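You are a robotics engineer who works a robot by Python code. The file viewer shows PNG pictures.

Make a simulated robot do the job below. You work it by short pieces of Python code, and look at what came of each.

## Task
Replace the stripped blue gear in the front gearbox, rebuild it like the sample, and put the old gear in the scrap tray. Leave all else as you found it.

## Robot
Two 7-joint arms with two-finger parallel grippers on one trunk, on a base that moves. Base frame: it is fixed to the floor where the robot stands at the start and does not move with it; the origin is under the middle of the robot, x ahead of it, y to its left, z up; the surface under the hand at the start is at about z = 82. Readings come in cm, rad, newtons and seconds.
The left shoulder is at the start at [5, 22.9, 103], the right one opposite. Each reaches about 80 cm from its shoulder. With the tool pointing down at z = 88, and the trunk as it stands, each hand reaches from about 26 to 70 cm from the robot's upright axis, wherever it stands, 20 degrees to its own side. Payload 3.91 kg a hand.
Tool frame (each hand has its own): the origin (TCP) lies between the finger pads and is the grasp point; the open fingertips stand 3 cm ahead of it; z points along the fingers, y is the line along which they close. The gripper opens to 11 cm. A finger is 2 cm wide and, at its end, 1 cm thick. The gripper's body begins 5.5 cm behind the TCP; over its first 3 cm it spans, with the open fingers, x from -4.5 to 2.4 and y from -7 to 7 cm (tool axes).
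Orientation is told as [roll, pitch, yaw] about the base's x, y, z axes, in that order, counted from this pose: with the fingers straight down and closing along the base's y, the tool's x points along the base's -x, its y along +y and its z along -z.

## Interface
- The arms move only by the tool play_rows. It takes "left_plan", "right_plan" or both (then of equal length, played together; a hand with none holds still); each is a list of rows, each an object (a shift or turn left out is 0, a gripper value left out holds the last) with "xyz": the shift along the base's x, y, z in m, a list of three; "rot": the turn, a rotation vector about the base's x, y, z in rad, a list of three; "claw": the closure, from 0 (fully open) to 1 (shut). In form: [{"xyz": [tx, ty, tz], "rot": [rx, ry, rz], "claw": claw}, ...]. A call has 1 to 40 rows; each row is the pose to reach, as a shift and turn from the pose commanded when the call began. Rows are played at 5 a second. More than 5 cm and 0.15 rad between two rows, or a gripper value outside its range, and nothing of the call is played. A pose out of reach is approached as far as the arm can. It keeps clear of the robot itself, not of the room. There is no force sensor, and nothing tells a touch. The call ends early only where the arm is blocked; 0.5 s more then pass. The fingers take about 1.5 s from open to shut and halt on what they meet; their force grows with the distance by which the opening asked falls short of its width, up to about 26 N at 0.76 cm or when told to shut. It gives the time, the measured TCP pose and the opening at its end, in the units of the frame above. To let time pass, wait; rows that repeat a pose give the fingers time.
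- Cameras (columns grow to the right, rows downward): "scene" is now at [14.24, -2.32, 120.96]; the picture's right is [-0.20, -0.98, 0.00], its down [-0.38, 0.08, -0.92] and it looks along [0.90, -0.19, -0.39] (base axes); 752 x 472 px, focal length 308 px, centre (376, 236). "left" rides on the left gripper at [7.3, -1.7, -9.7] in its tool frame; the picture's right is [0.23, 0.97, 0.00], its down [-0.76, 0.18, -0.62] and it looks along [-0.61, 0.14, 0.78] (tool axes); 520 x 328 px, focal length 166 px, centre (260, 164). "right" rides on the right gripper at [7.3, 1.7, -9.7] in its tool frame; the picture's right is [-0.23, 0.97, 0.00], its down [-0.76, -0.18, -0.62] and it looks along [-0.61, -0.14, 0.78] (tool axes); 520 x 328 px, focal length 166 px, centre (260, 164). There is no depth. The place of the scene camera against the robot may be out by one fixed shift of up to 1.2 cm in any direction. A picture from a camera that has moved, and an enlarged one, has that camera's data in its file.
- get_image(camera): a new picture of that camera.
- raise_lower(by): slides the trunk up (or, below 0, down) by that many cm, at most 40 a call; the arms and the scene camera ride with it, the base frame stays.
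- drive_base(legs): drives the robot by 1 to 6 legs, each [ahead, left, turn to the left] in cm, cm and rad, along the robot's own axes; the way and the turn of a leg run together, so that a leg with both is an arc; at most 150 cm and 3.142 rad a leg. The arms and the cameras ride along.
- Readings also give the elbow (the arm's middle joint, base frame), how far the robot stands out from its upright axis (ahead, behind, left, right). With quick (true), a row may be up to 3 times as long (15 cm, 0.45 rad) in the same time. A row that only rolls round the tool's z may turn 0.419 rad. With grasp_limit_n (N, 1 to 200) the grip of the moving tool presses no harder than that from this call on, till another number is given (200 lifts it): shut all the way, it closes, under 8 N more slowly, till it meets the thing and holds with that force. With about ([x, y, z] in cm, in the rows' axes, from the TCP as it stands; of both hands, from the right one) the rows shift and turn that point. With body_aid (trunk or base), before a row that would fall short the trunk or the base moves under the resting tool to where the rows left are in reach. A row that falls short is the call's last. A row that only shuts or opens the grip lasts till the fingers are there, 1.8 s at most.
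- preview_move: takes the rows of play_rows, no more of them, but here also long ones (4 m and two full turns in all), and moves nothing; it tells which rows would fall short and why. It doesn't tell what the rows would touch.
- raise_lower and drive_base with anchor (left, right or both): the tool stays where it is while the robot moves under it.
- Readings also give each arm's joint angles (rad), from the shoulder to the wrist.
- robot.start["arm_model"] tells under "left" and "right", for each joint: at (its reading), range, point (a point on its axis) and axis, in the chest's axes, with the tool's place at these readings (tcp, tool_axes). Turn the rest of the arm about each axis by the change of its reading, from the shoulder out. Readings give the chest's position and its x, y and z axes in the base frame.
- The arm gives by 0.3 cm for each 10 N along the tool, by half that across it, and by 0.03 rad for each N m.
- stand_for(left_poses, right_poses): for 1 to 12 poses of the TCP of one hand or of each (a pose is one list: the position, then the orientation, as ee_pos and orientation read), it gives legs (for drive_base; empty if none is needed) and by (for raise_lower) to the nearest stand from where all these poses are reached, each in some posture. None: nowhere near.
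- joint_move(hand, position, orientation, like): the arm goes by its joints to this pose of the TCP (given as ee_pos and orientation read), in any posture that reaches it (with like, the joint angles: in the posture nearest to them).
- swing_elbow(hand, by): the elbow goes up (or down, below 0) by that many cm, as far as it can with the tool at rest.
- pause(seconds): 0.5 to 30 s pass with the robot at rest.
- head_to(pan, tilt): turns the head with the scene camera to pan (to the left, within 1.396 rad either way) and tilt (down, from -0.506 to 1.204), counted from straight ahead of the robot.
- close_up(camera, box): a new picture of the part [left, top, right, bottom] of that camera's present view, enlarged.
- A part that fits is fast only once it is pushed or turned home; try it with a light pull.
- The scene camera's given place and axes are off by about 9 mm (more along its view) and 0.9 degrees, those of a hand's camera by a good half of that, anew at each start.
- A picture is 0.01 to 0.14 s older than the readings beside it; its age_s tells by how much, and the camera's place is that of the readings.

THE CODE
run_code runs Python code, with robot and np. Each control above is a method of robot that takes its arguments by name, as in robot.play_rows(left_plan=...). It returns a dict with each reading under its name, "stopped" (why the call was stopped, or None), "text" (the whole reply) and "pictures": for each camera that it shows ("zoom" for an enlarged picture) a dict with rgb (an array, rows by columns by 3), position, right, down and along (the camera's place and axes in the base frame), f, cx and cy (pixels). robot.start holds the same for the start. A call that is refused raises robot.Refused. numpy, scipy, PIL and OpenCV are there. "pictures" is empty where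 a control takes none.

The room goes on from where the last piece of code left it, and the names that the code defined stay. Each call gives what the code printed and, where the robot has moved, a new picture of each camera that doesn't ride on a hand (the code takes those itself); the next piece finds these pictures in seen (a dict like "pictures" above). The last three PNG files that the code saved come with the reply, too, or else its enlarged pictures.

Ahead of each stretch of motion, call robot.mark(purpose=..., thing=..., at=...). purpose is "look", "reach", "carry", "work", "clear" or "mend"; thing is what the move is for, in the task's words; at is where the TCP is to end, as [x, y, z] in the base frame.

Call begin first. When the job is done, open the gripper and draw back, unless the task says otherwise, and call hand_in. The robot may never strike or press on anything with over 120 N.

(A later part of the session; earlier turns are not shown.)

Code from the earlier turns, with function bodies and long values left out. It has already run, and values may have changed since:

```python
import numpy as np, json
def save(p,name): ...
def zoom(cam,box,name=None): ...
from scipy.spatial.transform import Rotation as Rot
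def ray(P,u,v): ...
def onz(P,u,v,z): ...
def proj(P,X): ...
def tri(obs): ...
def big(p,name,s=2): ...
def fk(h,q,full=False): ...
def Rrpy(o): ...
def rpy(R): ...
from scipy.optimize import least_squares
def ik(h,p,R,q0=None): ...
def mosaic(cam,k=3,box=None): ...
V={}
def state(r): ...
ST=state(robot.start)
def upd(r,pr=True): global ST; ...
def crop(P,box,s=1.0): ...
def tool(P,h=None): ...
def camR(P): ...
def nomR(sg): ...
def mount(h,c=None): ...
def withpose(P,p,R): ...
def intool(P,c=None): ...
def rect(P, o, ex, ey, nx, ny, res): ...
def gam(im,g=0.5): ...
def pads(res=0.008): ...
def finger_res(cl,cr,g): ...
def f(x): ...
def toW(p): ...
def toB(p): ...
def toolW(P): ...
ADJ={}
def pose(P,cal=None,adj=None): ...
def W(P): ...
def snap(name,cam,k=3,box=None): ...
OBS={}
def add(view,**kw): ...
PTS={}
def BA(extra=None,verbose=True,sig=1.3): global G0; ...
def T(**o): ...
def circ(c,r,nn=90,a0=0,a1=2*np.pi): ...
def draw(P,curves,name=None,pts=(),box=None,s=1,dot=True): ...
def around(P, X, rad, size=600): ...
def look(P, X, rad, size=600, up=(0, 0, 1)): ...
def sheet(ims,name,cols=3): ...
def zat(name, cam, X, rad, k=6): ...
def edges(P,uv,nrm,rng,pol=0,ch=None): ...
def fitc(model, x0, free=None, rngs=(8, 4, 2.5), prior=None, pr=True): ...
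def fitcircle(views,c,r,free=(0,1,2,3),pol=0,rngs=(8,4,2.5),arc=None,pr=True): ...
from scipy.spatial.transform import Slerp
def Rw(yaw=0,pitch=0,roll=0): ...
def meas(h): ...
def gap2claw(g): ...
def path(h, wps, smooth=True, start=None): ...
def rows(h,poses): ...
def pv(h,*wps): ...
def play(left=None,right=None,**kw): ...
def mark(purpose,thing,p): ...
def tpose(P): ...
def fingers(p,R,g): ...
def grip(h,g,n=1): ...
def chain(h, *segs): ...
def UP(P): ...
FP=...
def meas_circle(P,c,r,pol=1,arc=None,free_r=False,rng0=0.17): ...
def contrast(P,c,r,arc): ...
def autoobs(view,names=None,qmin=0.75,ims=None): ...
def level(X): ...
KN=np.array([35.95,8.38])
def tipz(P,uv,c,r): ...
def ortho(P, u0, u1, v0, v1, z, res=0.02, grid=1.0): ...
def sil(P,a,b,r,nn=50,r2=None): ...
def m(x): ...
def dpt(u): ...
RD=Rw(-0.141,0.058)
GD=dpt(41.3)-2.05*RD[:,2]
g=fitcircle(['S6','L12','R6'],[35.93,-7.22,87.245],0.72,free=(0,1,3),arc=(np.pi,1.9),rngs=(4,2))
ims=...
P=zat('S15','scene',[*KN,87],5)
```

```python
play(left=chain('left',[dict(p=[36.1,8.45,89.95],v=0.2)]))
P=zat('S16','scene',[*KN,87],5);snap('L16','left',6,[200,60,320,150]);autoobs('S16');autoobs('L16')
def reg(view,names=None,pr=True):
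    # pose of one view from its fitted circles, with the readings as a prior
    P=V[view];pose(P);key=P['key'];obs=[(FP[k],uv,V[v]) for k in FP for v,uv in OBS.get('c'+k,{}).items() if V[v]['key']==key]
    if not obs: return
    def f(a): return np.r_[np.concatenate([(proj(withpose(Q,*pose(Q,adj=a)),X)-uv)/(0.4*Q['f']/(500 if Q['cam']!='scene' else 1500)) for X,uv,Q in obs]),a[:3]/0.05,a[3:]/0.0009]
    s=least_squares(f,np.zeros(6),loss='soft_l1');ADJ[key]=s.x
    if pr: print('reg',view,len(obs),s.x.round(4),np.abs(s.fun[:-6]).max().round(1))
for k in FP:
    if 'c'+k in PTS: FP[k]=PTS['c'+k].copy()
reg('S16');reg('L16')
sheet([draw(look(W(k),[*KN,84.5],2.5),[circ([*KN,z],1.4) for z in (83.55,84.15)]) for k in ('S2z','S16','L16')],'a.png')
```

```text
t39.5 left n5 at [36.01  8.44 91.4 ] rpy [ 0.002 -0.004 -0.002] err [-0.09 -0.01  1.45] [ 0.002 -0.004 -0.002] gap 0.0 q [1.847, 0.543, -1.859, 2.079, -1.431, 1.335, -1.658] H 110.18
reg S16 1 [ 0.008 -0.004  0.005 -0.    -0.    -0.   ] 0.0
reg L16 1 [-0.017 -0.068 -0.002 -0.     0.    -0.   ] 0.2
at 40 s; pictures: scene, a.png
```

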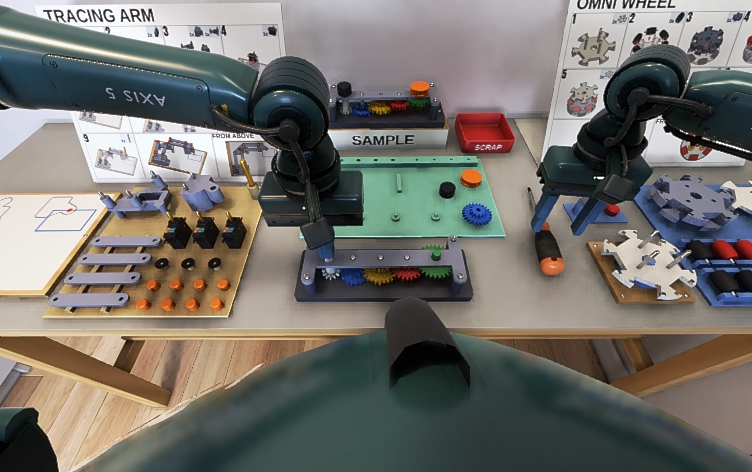

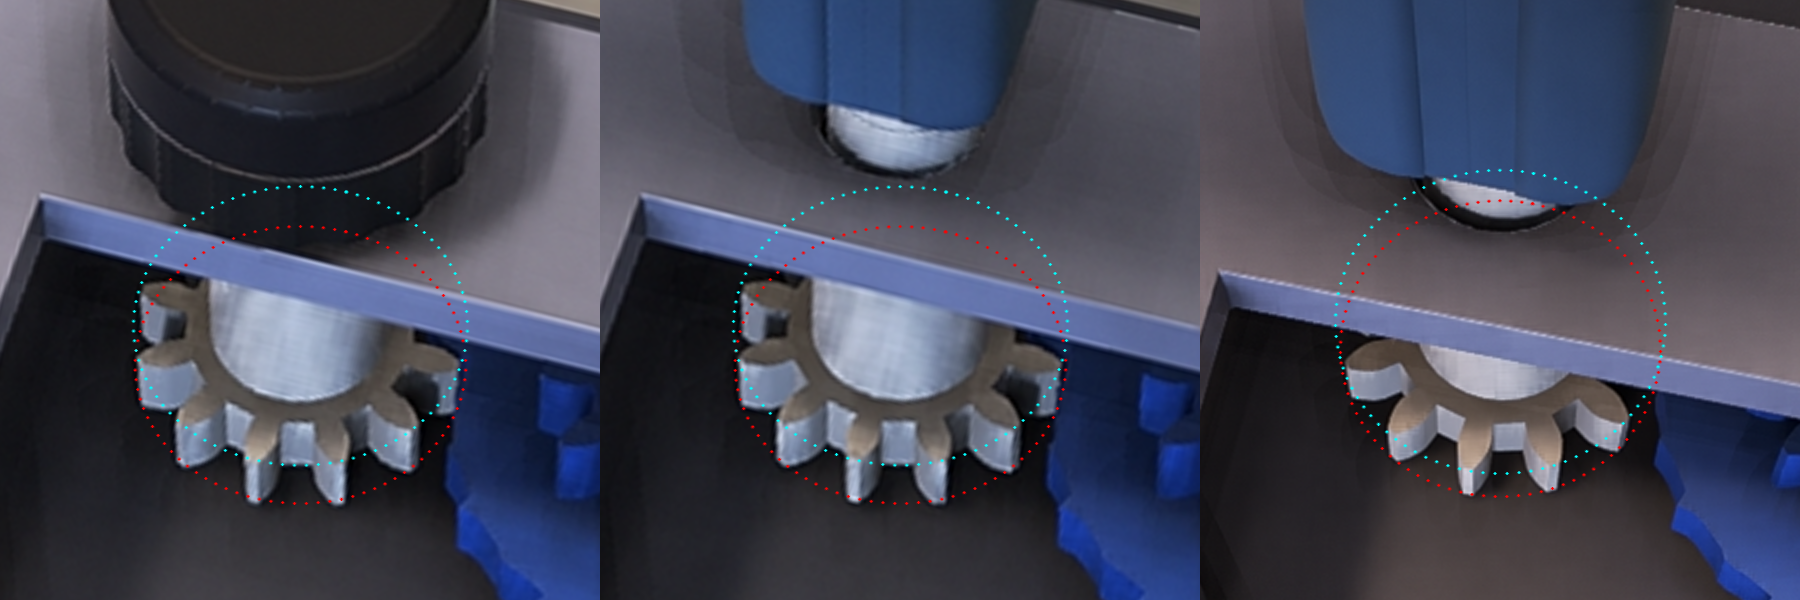

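```python
def Rside(phi,tilt=0):
    z=np.array([np.cos(phi)*np.cos(tilt),np.sin(phi)*np.cos(tilt),-np.sin(tilt)]);y=np.array([np.sin(phi),-np.cos(phi),0]);return np.array([np.cross(y,z),y,z]).T
PHI=1.35;RH=Rside(PHI);HO=np.array([39.1,-10.2,105.4])
GH=HO-2.05*RH[:,2]
st=(GD,RD,gap2claw(2.0))
carry=path('right',[dict(p=GD+[0,0,4],v=1.8),dict(p=GD+[0,1,12],R=Slerp([0,1],Rot.from_matrix([RD,RH]))(0.15).as_matrix(),v=2.8),dict(p=GH,R=RH,v=3)],start=st)
q=np.array(ST['right_joint angles'])
for p,R,c in carry[::2]:
    q,e=ik('right',p-[0,0,110],R,q);print(p.round(1),'tip',(p+R@[-14.6,0,2.05]).round(1),q.round(2),round(e,2),'elbow',(fk('right',q,True)[2][3]+[0,0,110]).round(0))
print(robot.preview_move(right_plan=rows('right',[st]+carry))['text'])
RLH=Rw(PHI-np.pi/2)
pv('left',([38,3,115],RLH),(HO+[0,0,10],RLH),(HO+[0,0,1.56],RLH))
mark('reach','screwdriver',GD)
pl_=chain('left',[dict(p=[36.05,8.4,92],v=0.8),dict(p=[36.3,8.4,97],v=2.5),dict(p=[38,7,115.3],R=RLH,gap=4.8,v=3.2)])
pr_=chain('right',[dict(p=GD+[-0.05,0.05,0],v=0.9)],2.0)
pr_=pr_+[pr_[-1]]*4
play(left=pl_,right=pr_)
snap('R17','right',3);save(V['R17'],'a.png')
```

```text
[ 41.4 -26.5  85.9] tip [ 55.7 -28.5  83. ] [ 1.38  1.04 -1.5   1.93 -1.65  1.54 -2.11] 0.0 elbow [ 22. -49. 107.]
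[ 41.4 -26.4  89.1] tip [ 55.7 -28.6  86. ] [ 1.43  1.05 -1.46  1.93 -1.58  1.61 -2.1 ] 0.0 elbow [ 22. -49. 108.]
[ 41.4 -25.9  94. ] tip [ 55.1 -29.1  89.7] [ 1.49  1.05 -1.39  1.87 -1.38  1.68 -2.05] 0.0 elbow [ 22. -49. 109.]
[ 41.3 -24.7  97.7] tip [ 53.9 -29.   91.4] [ 1.51  1.05 -1.32  1.8  -1.19  1.7  -1.95] 0.0 elbow [ 22. -49. 109.]
[ 40.9 -22.8  99. ] tip [ 51.9 -27.7  90.6] [ 1.47  1.07 -1.28  1.77 -1.02  1.62 -1.83] 0.0 elbow [ 21. -49. 109.]
[ 40.5 -20.9 100.2] tip [ 49.6 -25.8  89.7] [ 1.41  1.11 -1.24  1.78 -0.87  1.5  -1.71] 0.0 elbow [ 20. -50. 108.]
[ 40.1 -19.  101.3] tip [ 47.1 -23.3  89.1] [ 1.33  1.16 -1.21  1.83 -0.73  1.33 -1.61] 0.0 elbow [ 19. -51. 107.]
[ 39.7 -17.  102.5] tip [ 44.6 -20.1  89. ] [ 1.25  1.21 -1.19  1.91 -0.6   1.13 -1.53] 0.0 elbow [ 17. -51. 107.]
[ 39.3 -15.1 103.7] tip [ 42.2 -16.4  89.3] [ 1.17  1.27 -1.17  2.02 -0.46  0.89 -1.49] 0.0 elbow [ 15. -52. 106.]
[ 38.9 -13.2 104.8] tip [ 40.  -12.3  90.1] [ 1.07  1.31 -1.15  2.15 -0.29  0.62 -1.51] 0.0 elbow [ 14. -52. 106.]
[ 38.7 -12.2 105.4] tip [ 39.1 -10.2  90.8] [ 1.01  1.31 -1.13  2.21 -0.17  0.48 -1.56] 0.0 elbow [ 14. -52. 106.]
every row is in reach
every row is in reach
t42.9 left n13 at [ 37.96   6.94 115.27] rpy [-0.001  0.    -0.222] err [-0.04 -0.06 -0.03] [-0.001  0.    -0.001] gap 4.8 q [2.169, 0.44, -1.522, 1.663, -0.99, 1.805, -2.056] H 109.94
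t42.9 right n13 at [ 41.28 -26.43  85.51] rpy [-0.002  0.062 -0.143] err [-0.09 -0.01  0.08] [-0.001  0.004 -0.002] gap 3.27 q [1.367, 1.038, -1.499, 1.929, -1.653, 1.543, -2.114] H 109.94
at 43 s; pictures: scene, a.png
```

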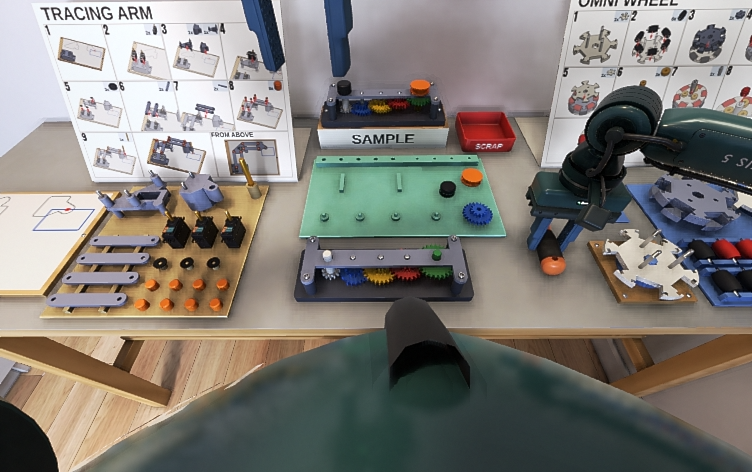

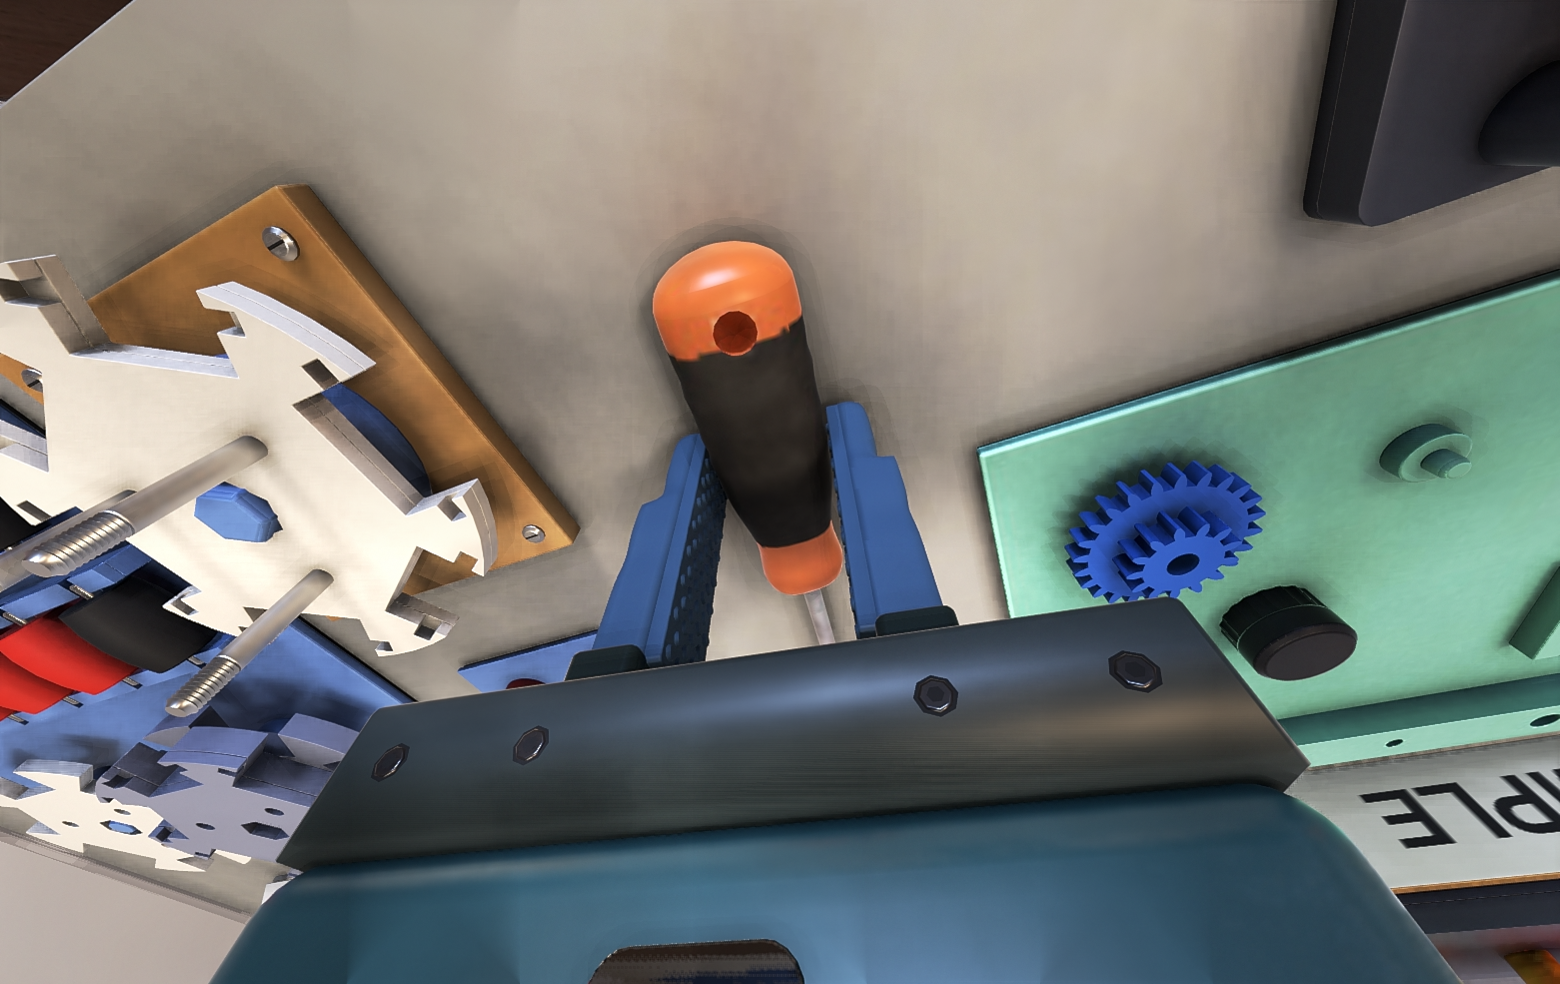

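```python
mark('carry','screwdriver',GH)
carry=path('right',[dict(p=GD+[0,0,4],v=1.8),dict(p=GD+[0,1,13],R=Slerp([0,1],Rot.from_matrix([RD,RH]))(0.15).as_matrix(),v=2.8),dict(p=GH,R=RH,v=3)])
play(right=carry)
snap('R18','right',3);snap('L18','left',3);snap('S18','scene',6,[400,20,560,260])
save(V['R18'],'a.png');save(V['L18'],'b.png');save(V['S18'],'c.png')
```

```text
t47.6 right n21 at [ 38.73 -12.28 105.49] rpy [-1.889  1.567  2.603] err [ 0.08 -0.08  0.09] [0.002 0.003 0.   ] gap 3.27 q [1.065, 1.319, -1.182, 2.211, -0.136, 0.483, -1.593] H 109.97
at 48 s; pictures: scene, a.png, b.png, c.png
```

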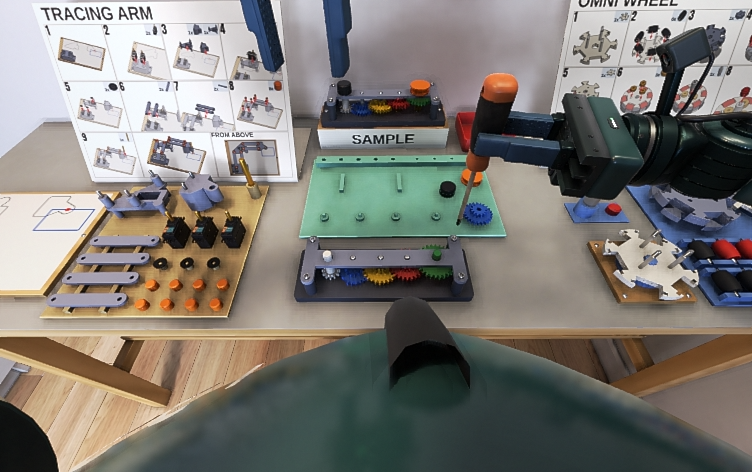

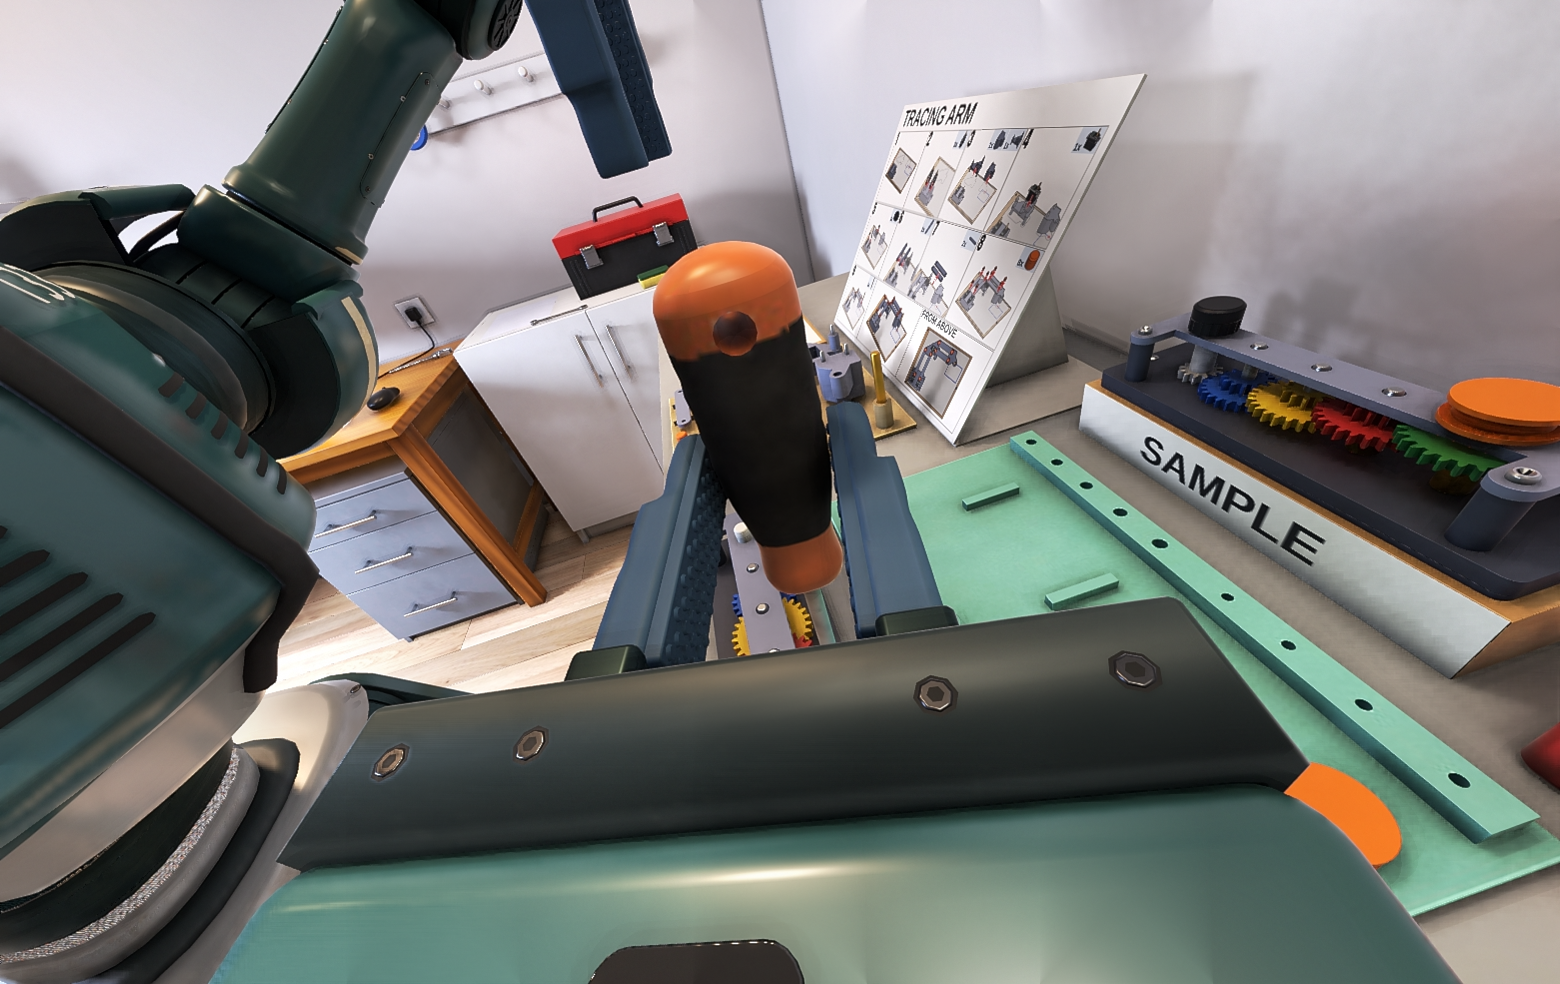

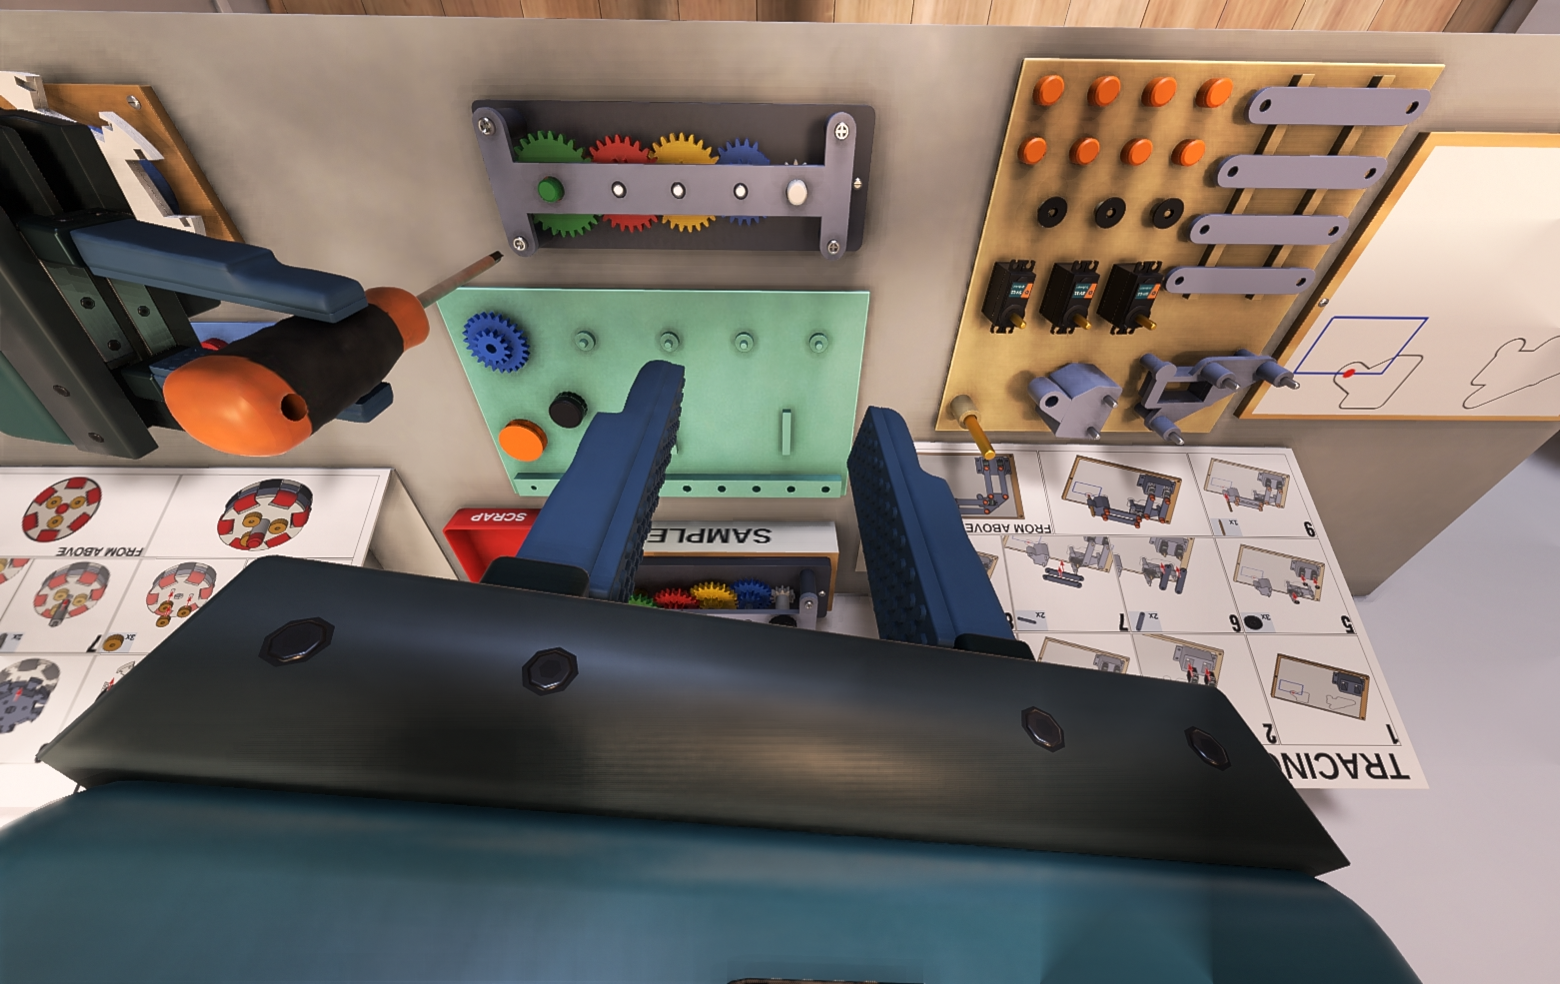

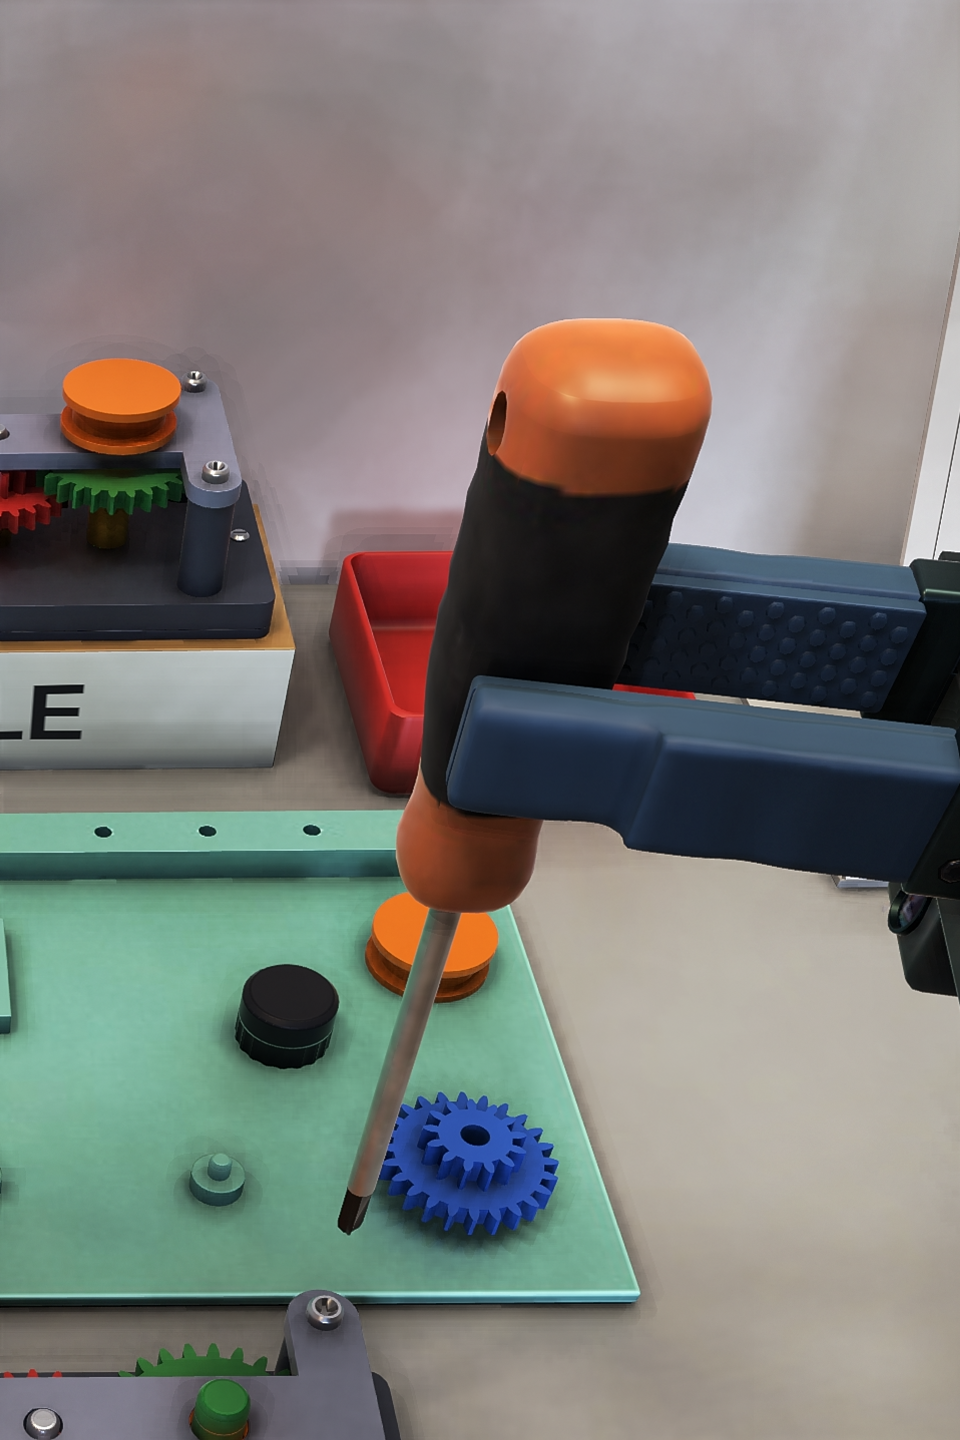

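```python
snap('L18z','left',6,[45,30,300,170]);snap('S18g','scene',6,[285,150,480,300])
for v in ('R18','L18z','S18g','R17'): print(v,autoobs(v))
_=BA(level,sig=0.8,verbose=False)
for k in FP:
    if 'c'+k in PTS: FP[k]=PTS['c'+k].copy()
print({k:FP[k] for k in ('or','oy','ob','q2','h1','h4')},{k:PTS[k] for k in ('FR','BR','FL','BL')})
def fitshaft(views,z0,z1,x0,rngs=(10,5,2.5),r=0.31):
    Ps=[W(k) if isinstance(k,str) else k for k in views]
    return fitc(lambda x:[(P,c,0) for P in Ps for c in sil(P,[x[0],x[1],z0],[x[2],x[3],z1],x[4])],np.r_[x0,r],rngs=rngs)
print('tip',T(S18=(346,1234),L18=(503,253)))
x=fitshaft(['S18','L18z'],92.3,99.5,[39.1,-10.2,39.1,-10.2])
def ax(z): return np.array([np.interp(z,[0,200],[x[0]+(x[2]-x[0])*(zz-92.3)/7.2 for zz in (0,200)]),np.interp(z,[0,200],[x[1]+(x[3]-x[1])*(zz-92.3)/7.2 for zz in (0,200)]),z])
print(ax(90.8),ax(105.4),ax(111.4))
ims=[draw(look(W(k),ax(102),11,900),sil(W(k),ax(91),ax(101),0.31)+sil(W(k),ax(105),ax(111.45),1.6)+[circ(ax(111.45),1.0,30)]) for k in ('S18','L18z','R18')]
sheet(ims,'a.png',3)
```

```text
R18 ['h1:[0.22 0.07] r0.266 q1.0', 'h2:[0.22 0.06] r0.276 q1.0', 'h3:[0.21 0.05] r0.277 q1.0', 'h4:[0.21 0.05] r0.284 q1.0', 'H3:[0.23 0.11] r0.403 q1.0', 'H4:[0.22 0.1 ] r0.410 q1.0', 'H5:[0.22 0.09] r0.419 q1.0', 'oy:[0.15 0.11] r0.481 q0.8', 'ob:[0.15 0.14] r0.491 q0.9']
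L18z ['h4:[-0.03 -0.01] r0.265 q1.0', 'H1:[-0.03  0.03] r0.427 q1.0', 'H2:[-0.04  0.03] r0.425 q1.0', 'H3:[-0.04  0.03] r0.430 q1.0', 'H4:[-0.04  0.02] r0.427 q1.0', 'H5:[-0.03  0.02] r0.427 q1.0', 'or:[-0.08  0.04] r0.471 q1.0', 'oy:[-0.07  0.04] r0.470 q1.0', 'ob:[-0.07  0.04] r0.469 q1.0', 'q1:[-0.06  0.03] r0.790 q0.9', 'q2:[-0.06  0.04] r0.790 q1.0', 'q3:[-0.06  0.03] r0.790 q1.0', 'q4:[-0.07  0.02] r0.790 q1.0', 'ngh:[-0.07  0.01] r0.401 q1.0']
S18g ['h1:[-0. -0.] r0.281 q1.0', 'h2:[-0. -0.] r0.280 q1.0', 'h3:[-0.01 -0.01] r0.283 q1.0', 'H1:[-0. -0.] r0.441 q1.0', 'H2:[-0.01 -0.  ] r0.443 q1.0', 'H3:[-0.01  0.  ] r0.444 q1.0', 'H4:[-0.01 -0.  ] r0.442 q1.0', 'H5:[-0.   -0.01] r0.445 q1.0', 'or:[-0.02 -0.  ] r0.473 q0.9', 'oy:[-0.02 -0.  ] r0.472 q0.9', 'ob:[-0.01  0.  ] r0.473 q0.9', 'q1:[-0.02 -0.01] r0.790 q1.0', 'q2:[-0.01 -0.01] r0.790 q1.0', 'q3:[-0.01 -0.  ] r0.790 q1.0', 'q4:[-0.02 -0.  ] r0.790 q1.0']
R17 ['h1:[-0.03 -0.08] r0.263 q1.0', 'q4:[ 0.   -0.08] r0.790 q1.0', 'ngh:[-0.   -0.04] r0.408 q1.0']
L [-0.486  0.23   0.789 -0.004  0.005  0.002] [0.025 0.01  0.043 0.001 0.001 0.001]
R [ 0.513  0.408  0.369  0.004 -0.005  0.006] [0.027 0.013 0.045 0.001 0.001 0.001]
S [-0.684  0.311 -1.502  0.003 -0.009  0.007 -0.12   0.278  0.272]
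G [ 0.42  -0.544  2.566  0.064  2.962 -0.934  2.299 -6.403  2.526  4.611] med err 0.1905506022464851
{'or': array([35.947, -3.021, 87.283]), 'oy': array([35.955,  0.781, 87.283]), 'ob': array([35.962,  4.785, 87.281]), 'q2': array([47.769,  4.363, 82.581]), 'h1': array([63.176, -7.09 , 83.747]), 'h4': array([ 63.153, -17.907,  83.743])} {'FR': array([ 32.734, -10.188,  87.583]), 'BR': array([ 39.119, -10.233,  87.653]), 'FL': array([32.725, 11.015, 87.602]), 'BL': array([39.185, 11.012, 87.628])}
tip (array([ 39.042, -10.107,  90.518]), [0.06, 0.06])
[ 39.067 -10.175  39.088 -10.185   0.297] n 198 med 0.24
[ 39.062 -10.173  90.8  ] [ 39.105 -10.192 105.4  ] [ 39.123 -10.2   111.4  ]
at 48 s; pictures: none, as the robot has not moved
```

```python
ims=[draw(look(W(k),ax(108),5.5,600),sil(W(k),ax(105),ax(111.1),1.6)+[circ(ax(111.1),1.0,30)]) for k in ('S18','L18z','R18')]
ims+=[draw(look(W(k),ax(91.2),1.2,600),[],pts=[ax(90.5)]) for k in ('S18','L18z')]
sheet(ims,'a.png',3)
```

```text
at 48 s; pictures: a.png
```

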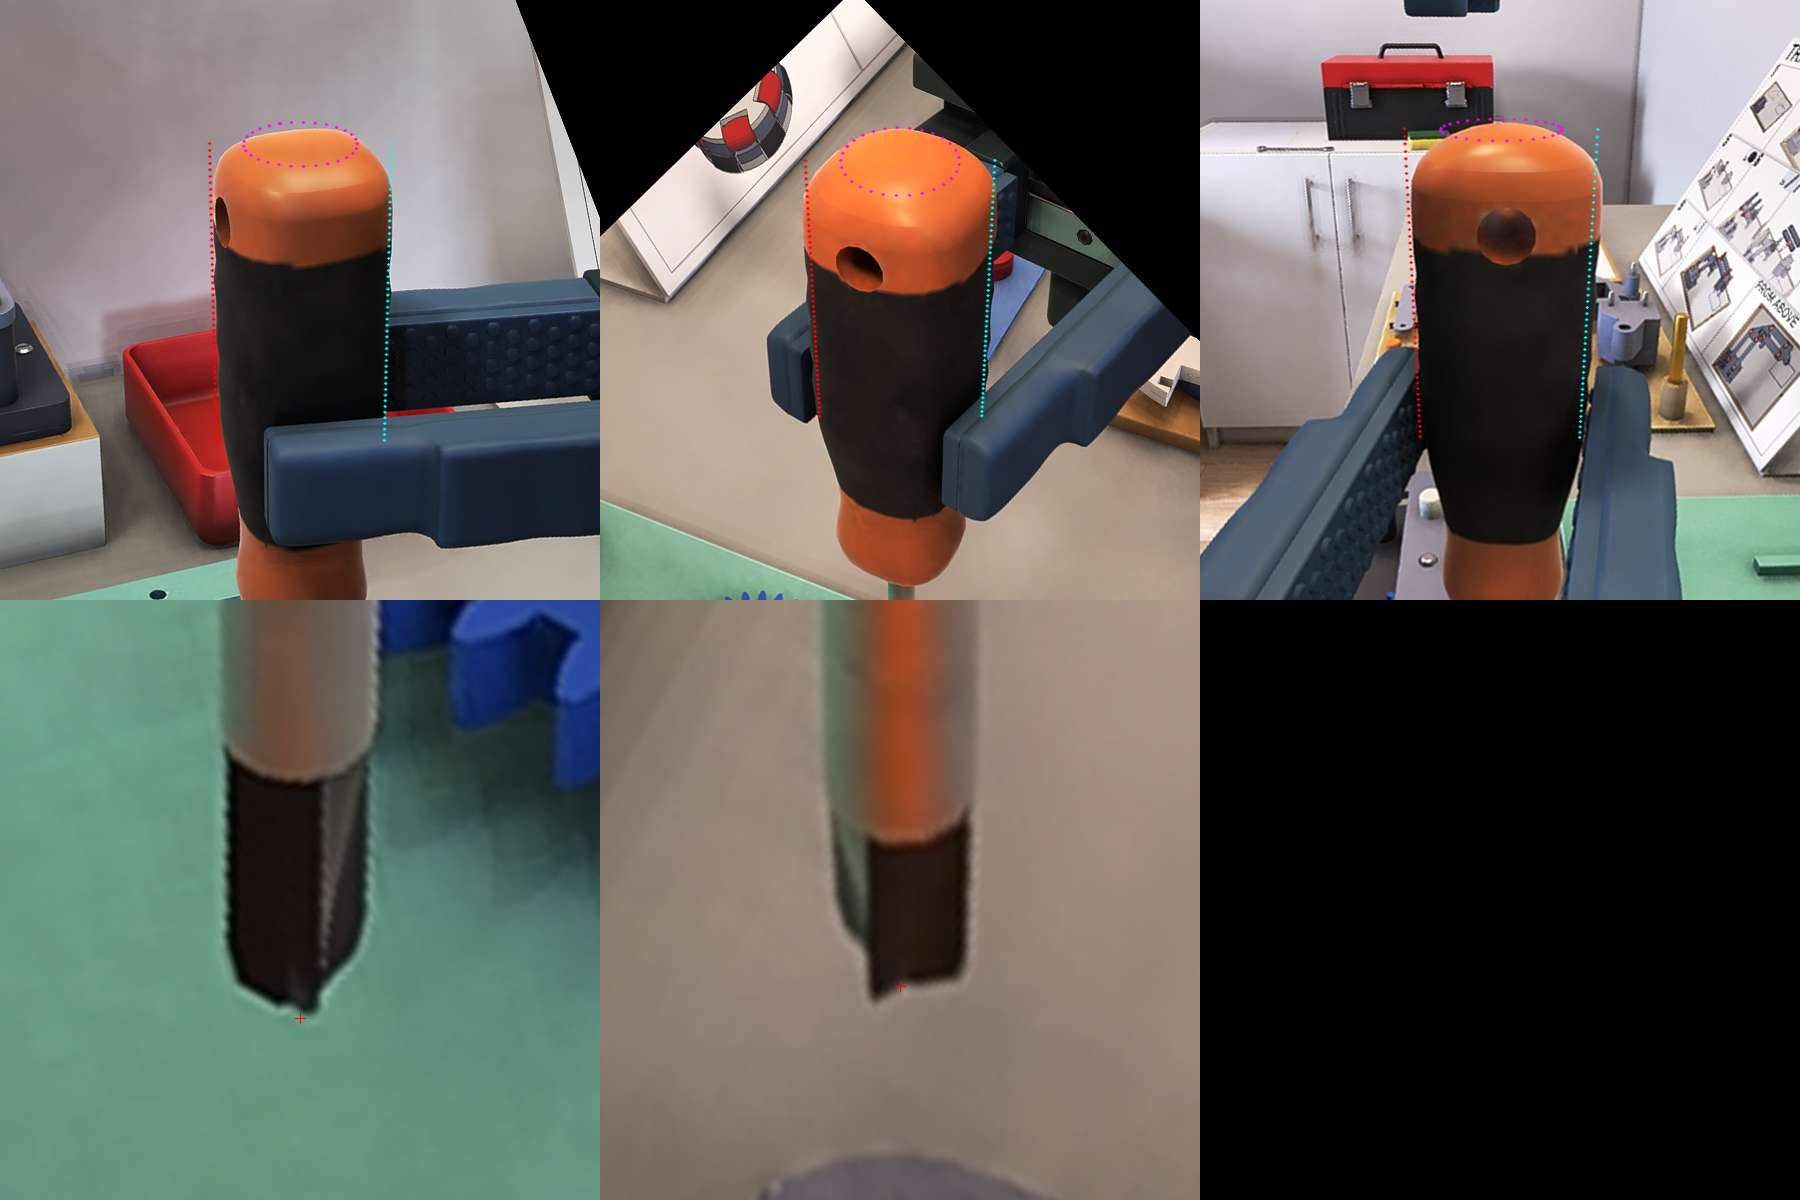

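```python
LG=ax(106.7)
pl_=chain('left',[dict(p=[LG[0],LG[1]+1.0,115.5],v=3.2),dict(p=[LG[0],LG[1],114.3],v=1.3),dict(p=LG,v=1.5)])
print(robot.preview_move(left_plan=rows('left',pl_))['text'])
mark('reach','screwdriver',LG)
play(left=pl_)
snap('L19','left',3);snap('R19','right',3);snap('S19','scene',6,[400,20,560,260])
print(autoobs('L19'));reg('L19');print(tpose('L19')[0],rpy(tpose('L19')[1]))
save(V['L19'],'a.png');save(V['R19'],'b.png');save(V['S19'],'c.png')
```

```text
every row is in reach
t50.6 left n14 at [ 39.12 -10.24 106.62] rpy [-0.001  0.    -0.222] err [ 0.01 -0.05 -0.08] [-0.001  0.    -0.001] gap 4.8 q [2.049, -0.063, -1.627, 1.351, -1.087, 1.593, -1.958] H 109.99
['or:[-0.02  0.04] r0.476 q1.0', 'oy:[-0.02  0.03] r0.477 q1.0', 'ob:[-0.01  0.03] r0.482 q0.9', 'q1:[-0.03 -0.01] r0.790 q1.0', 'q2:[-0.04  0.01] r0.790 q1.0', 'q3:[-0.04  0.02] r0.790 q1.0']
reg L19 6 [ 0.013 -0.037  0.022  0.    -0.     0.   ] 0.6
[ 39.111 -10.213 106.709] [-0.     0.    -0.223]
at 51 s; pictures: scene, a.png, b.png, c.png
```

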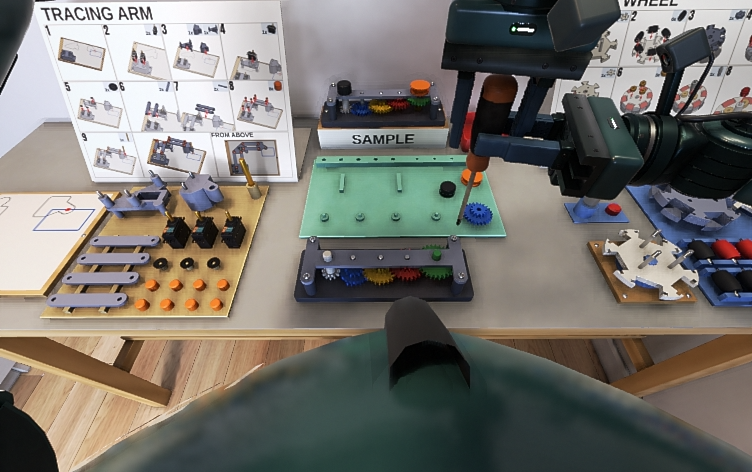

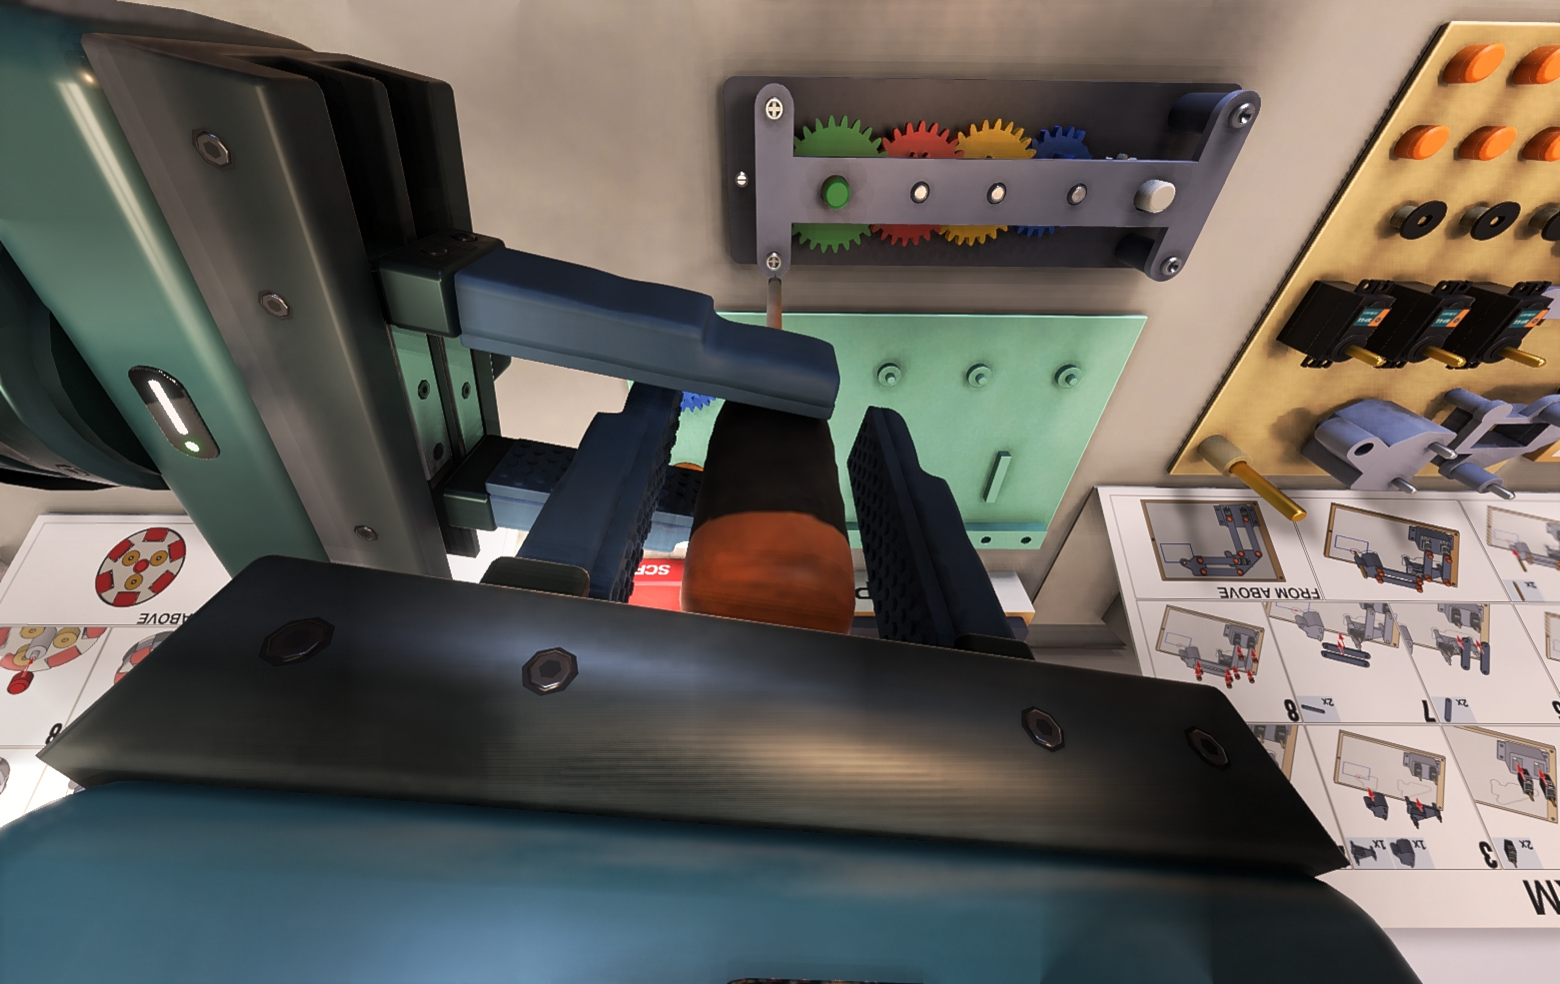

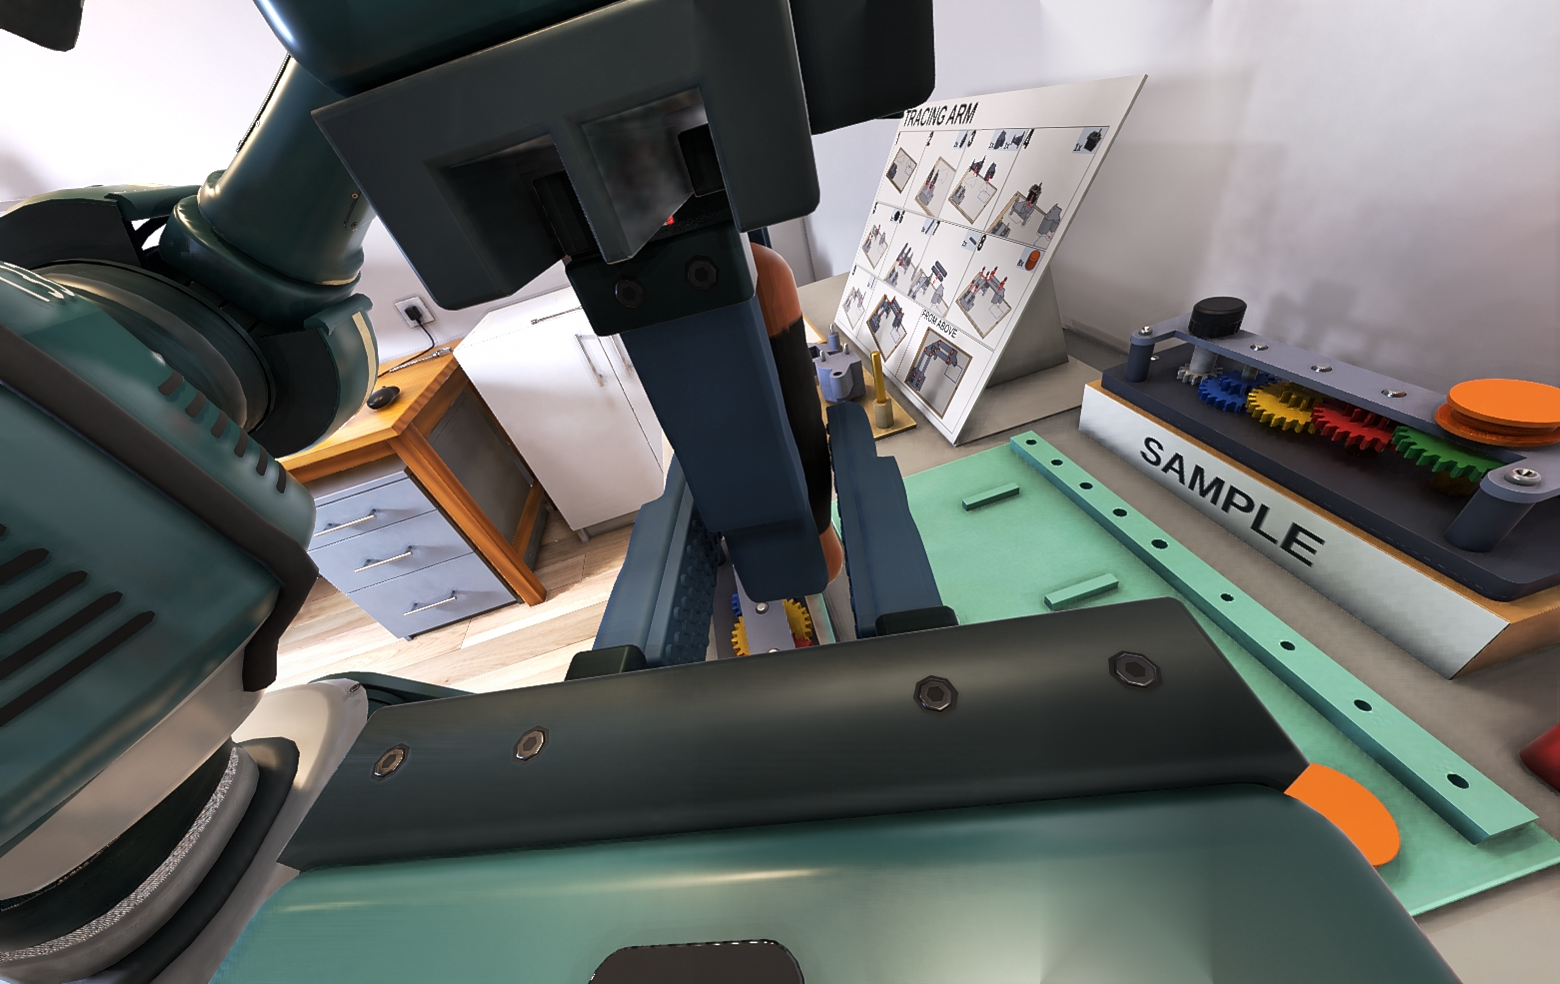

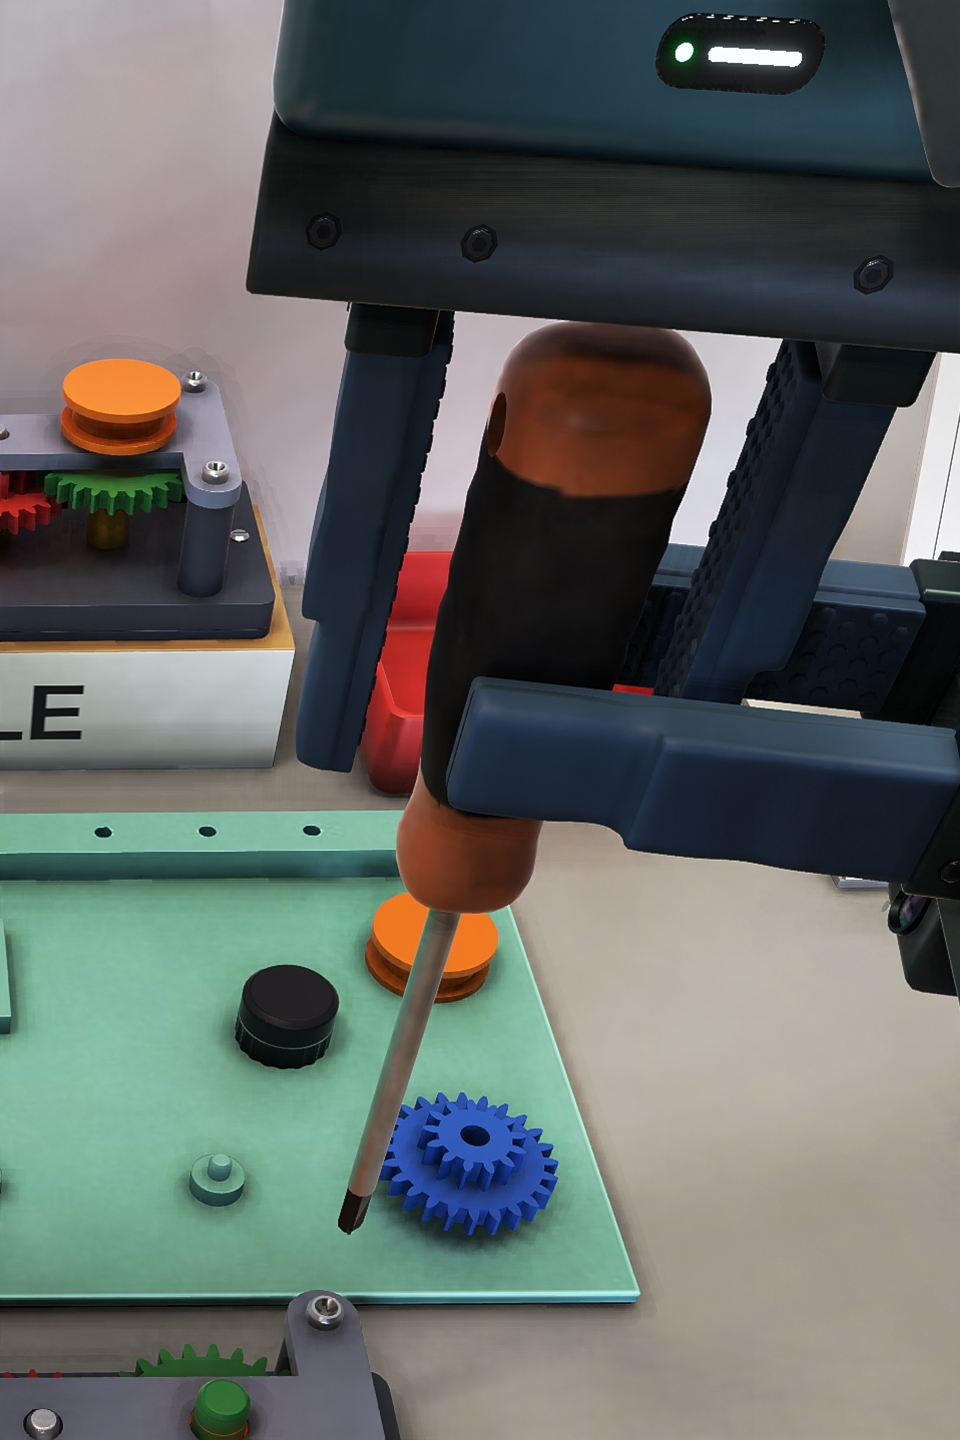

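```python
play(left=chain('left',0.0))
mark('clear','screwdriver',[34.8,-18,92.5])
play(right=chain('right',4.6))
OBSP=np.array([34.8,-18,92.5]);OBSR=Rside(1.5,0.5)
play(right=chain('right',[dict(p=GH-6.5*RH[:,2],v=2.0),dict(p=[35.5,-19.5,97],R=Rside(1.45,0.33),gap=8,v=2.8),dict(p=OBSP,R=OBSR,gap=9,v=2)]))
snap('R20','right',3);snap('L20','left',6,[200,20,400,140]);snap('S20','scene',6,[370,160,500,295])
for v in ('R20','L20','S20'): print(v,autoobs(v));reg(v)
save(V['R20'],'a.png');save(V['L20'],'b.png');save(V['S20'],'c.png')
```

```text
t51.4 left n1 at [ 39.1  -10.27 106.62] rpy [-0.001  0.    -0.219] err [-0.01 -0.08 -0.08] [-0.001  0.     0.002] gap 2.89 q [2.049, -0.063, -1.627, 1.351, -1.087, 1.593, -1.955] H 109.98
t52.0 right n1 at [ 38.59 -12.16 105.31] rpy [-1.646  1.569  2.85 ] err [-0.06  0.04 -0.09] [0.001 0.002 0.004] gap 4.66 q [1.063, 1.321, -1.182, 2.211, -0.138, 0.485, -1.595] H 109.98
t55.0 right n11 at [ 34.71 -17.96  92.4 ] rpy [ 0.     1.073 -1.643] err [-0.09  0.04 -0.1 ] [ 0.002 -0.    -0.001] gap 8.98 q [0.958, 1.426, -1.223, 2.169, -0.761, 0.782, -1.288] H 109.98
R20 ['h1:[-0.05 -0.03] r0.278 q1.0', 'h2:[-0.05 -0.01] r0.281 q1.0', 'H3:[-0.05 -0.1 ] r0.422 q1.0', 'H4:[-0.05 -0.07] r0.424 q1.0', 'H5:[-0.05 -0.05] r0.433 q1.0', 'q1:[ 0.05 -0.11] r0.790 q1.0', 'q2:[ 0.05 -0.09] r0.790 q1.0', 'q3:[ 0.04 -0.05] r0.790 q1.0', 'q4:[0.03 0.  ] r0.790 q1.0', 'ngh:[0.02 0.03] r0.404 q1.0']
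reg R20 10 [-0.076 -0.061  0.086  0.    -0.     0.   ] 0.9
L20 ['or:[0.02 0.06] r0.471 q1.0', 'oy:[0.02 0.06] r0.473 q1.0', 'ob:[0.02 0.05] r0.475 q1.0', 'q1:[0.02 0.06] r0.790 q1.0', 'q2:[0.03 0.07] r0.790 q1.0', 'q3:[0.02 0.08] r0.790 q1.0']
reg L20 6 [-0.019 -0.055  0.004 -0.     0.     0.   ] 0.5
S20 ['or:[-0.  0.] r0.474 q0.8', 'oy:[-0.    0.01] r0.476 q0.9', 'q3:[-0.01  0.  ] r0.790 q1.0', 'q4:[-0.01  0.01] r0.790 q1.0', 'ngh:[0. 0.] r0.412 q1.0']
reg S20 5 [ 0.003 -0.005 -0.002  0.    -0.    -0.   ] 0.3
at 55 s; pictures: scene, a.png, b.png, c.png
```

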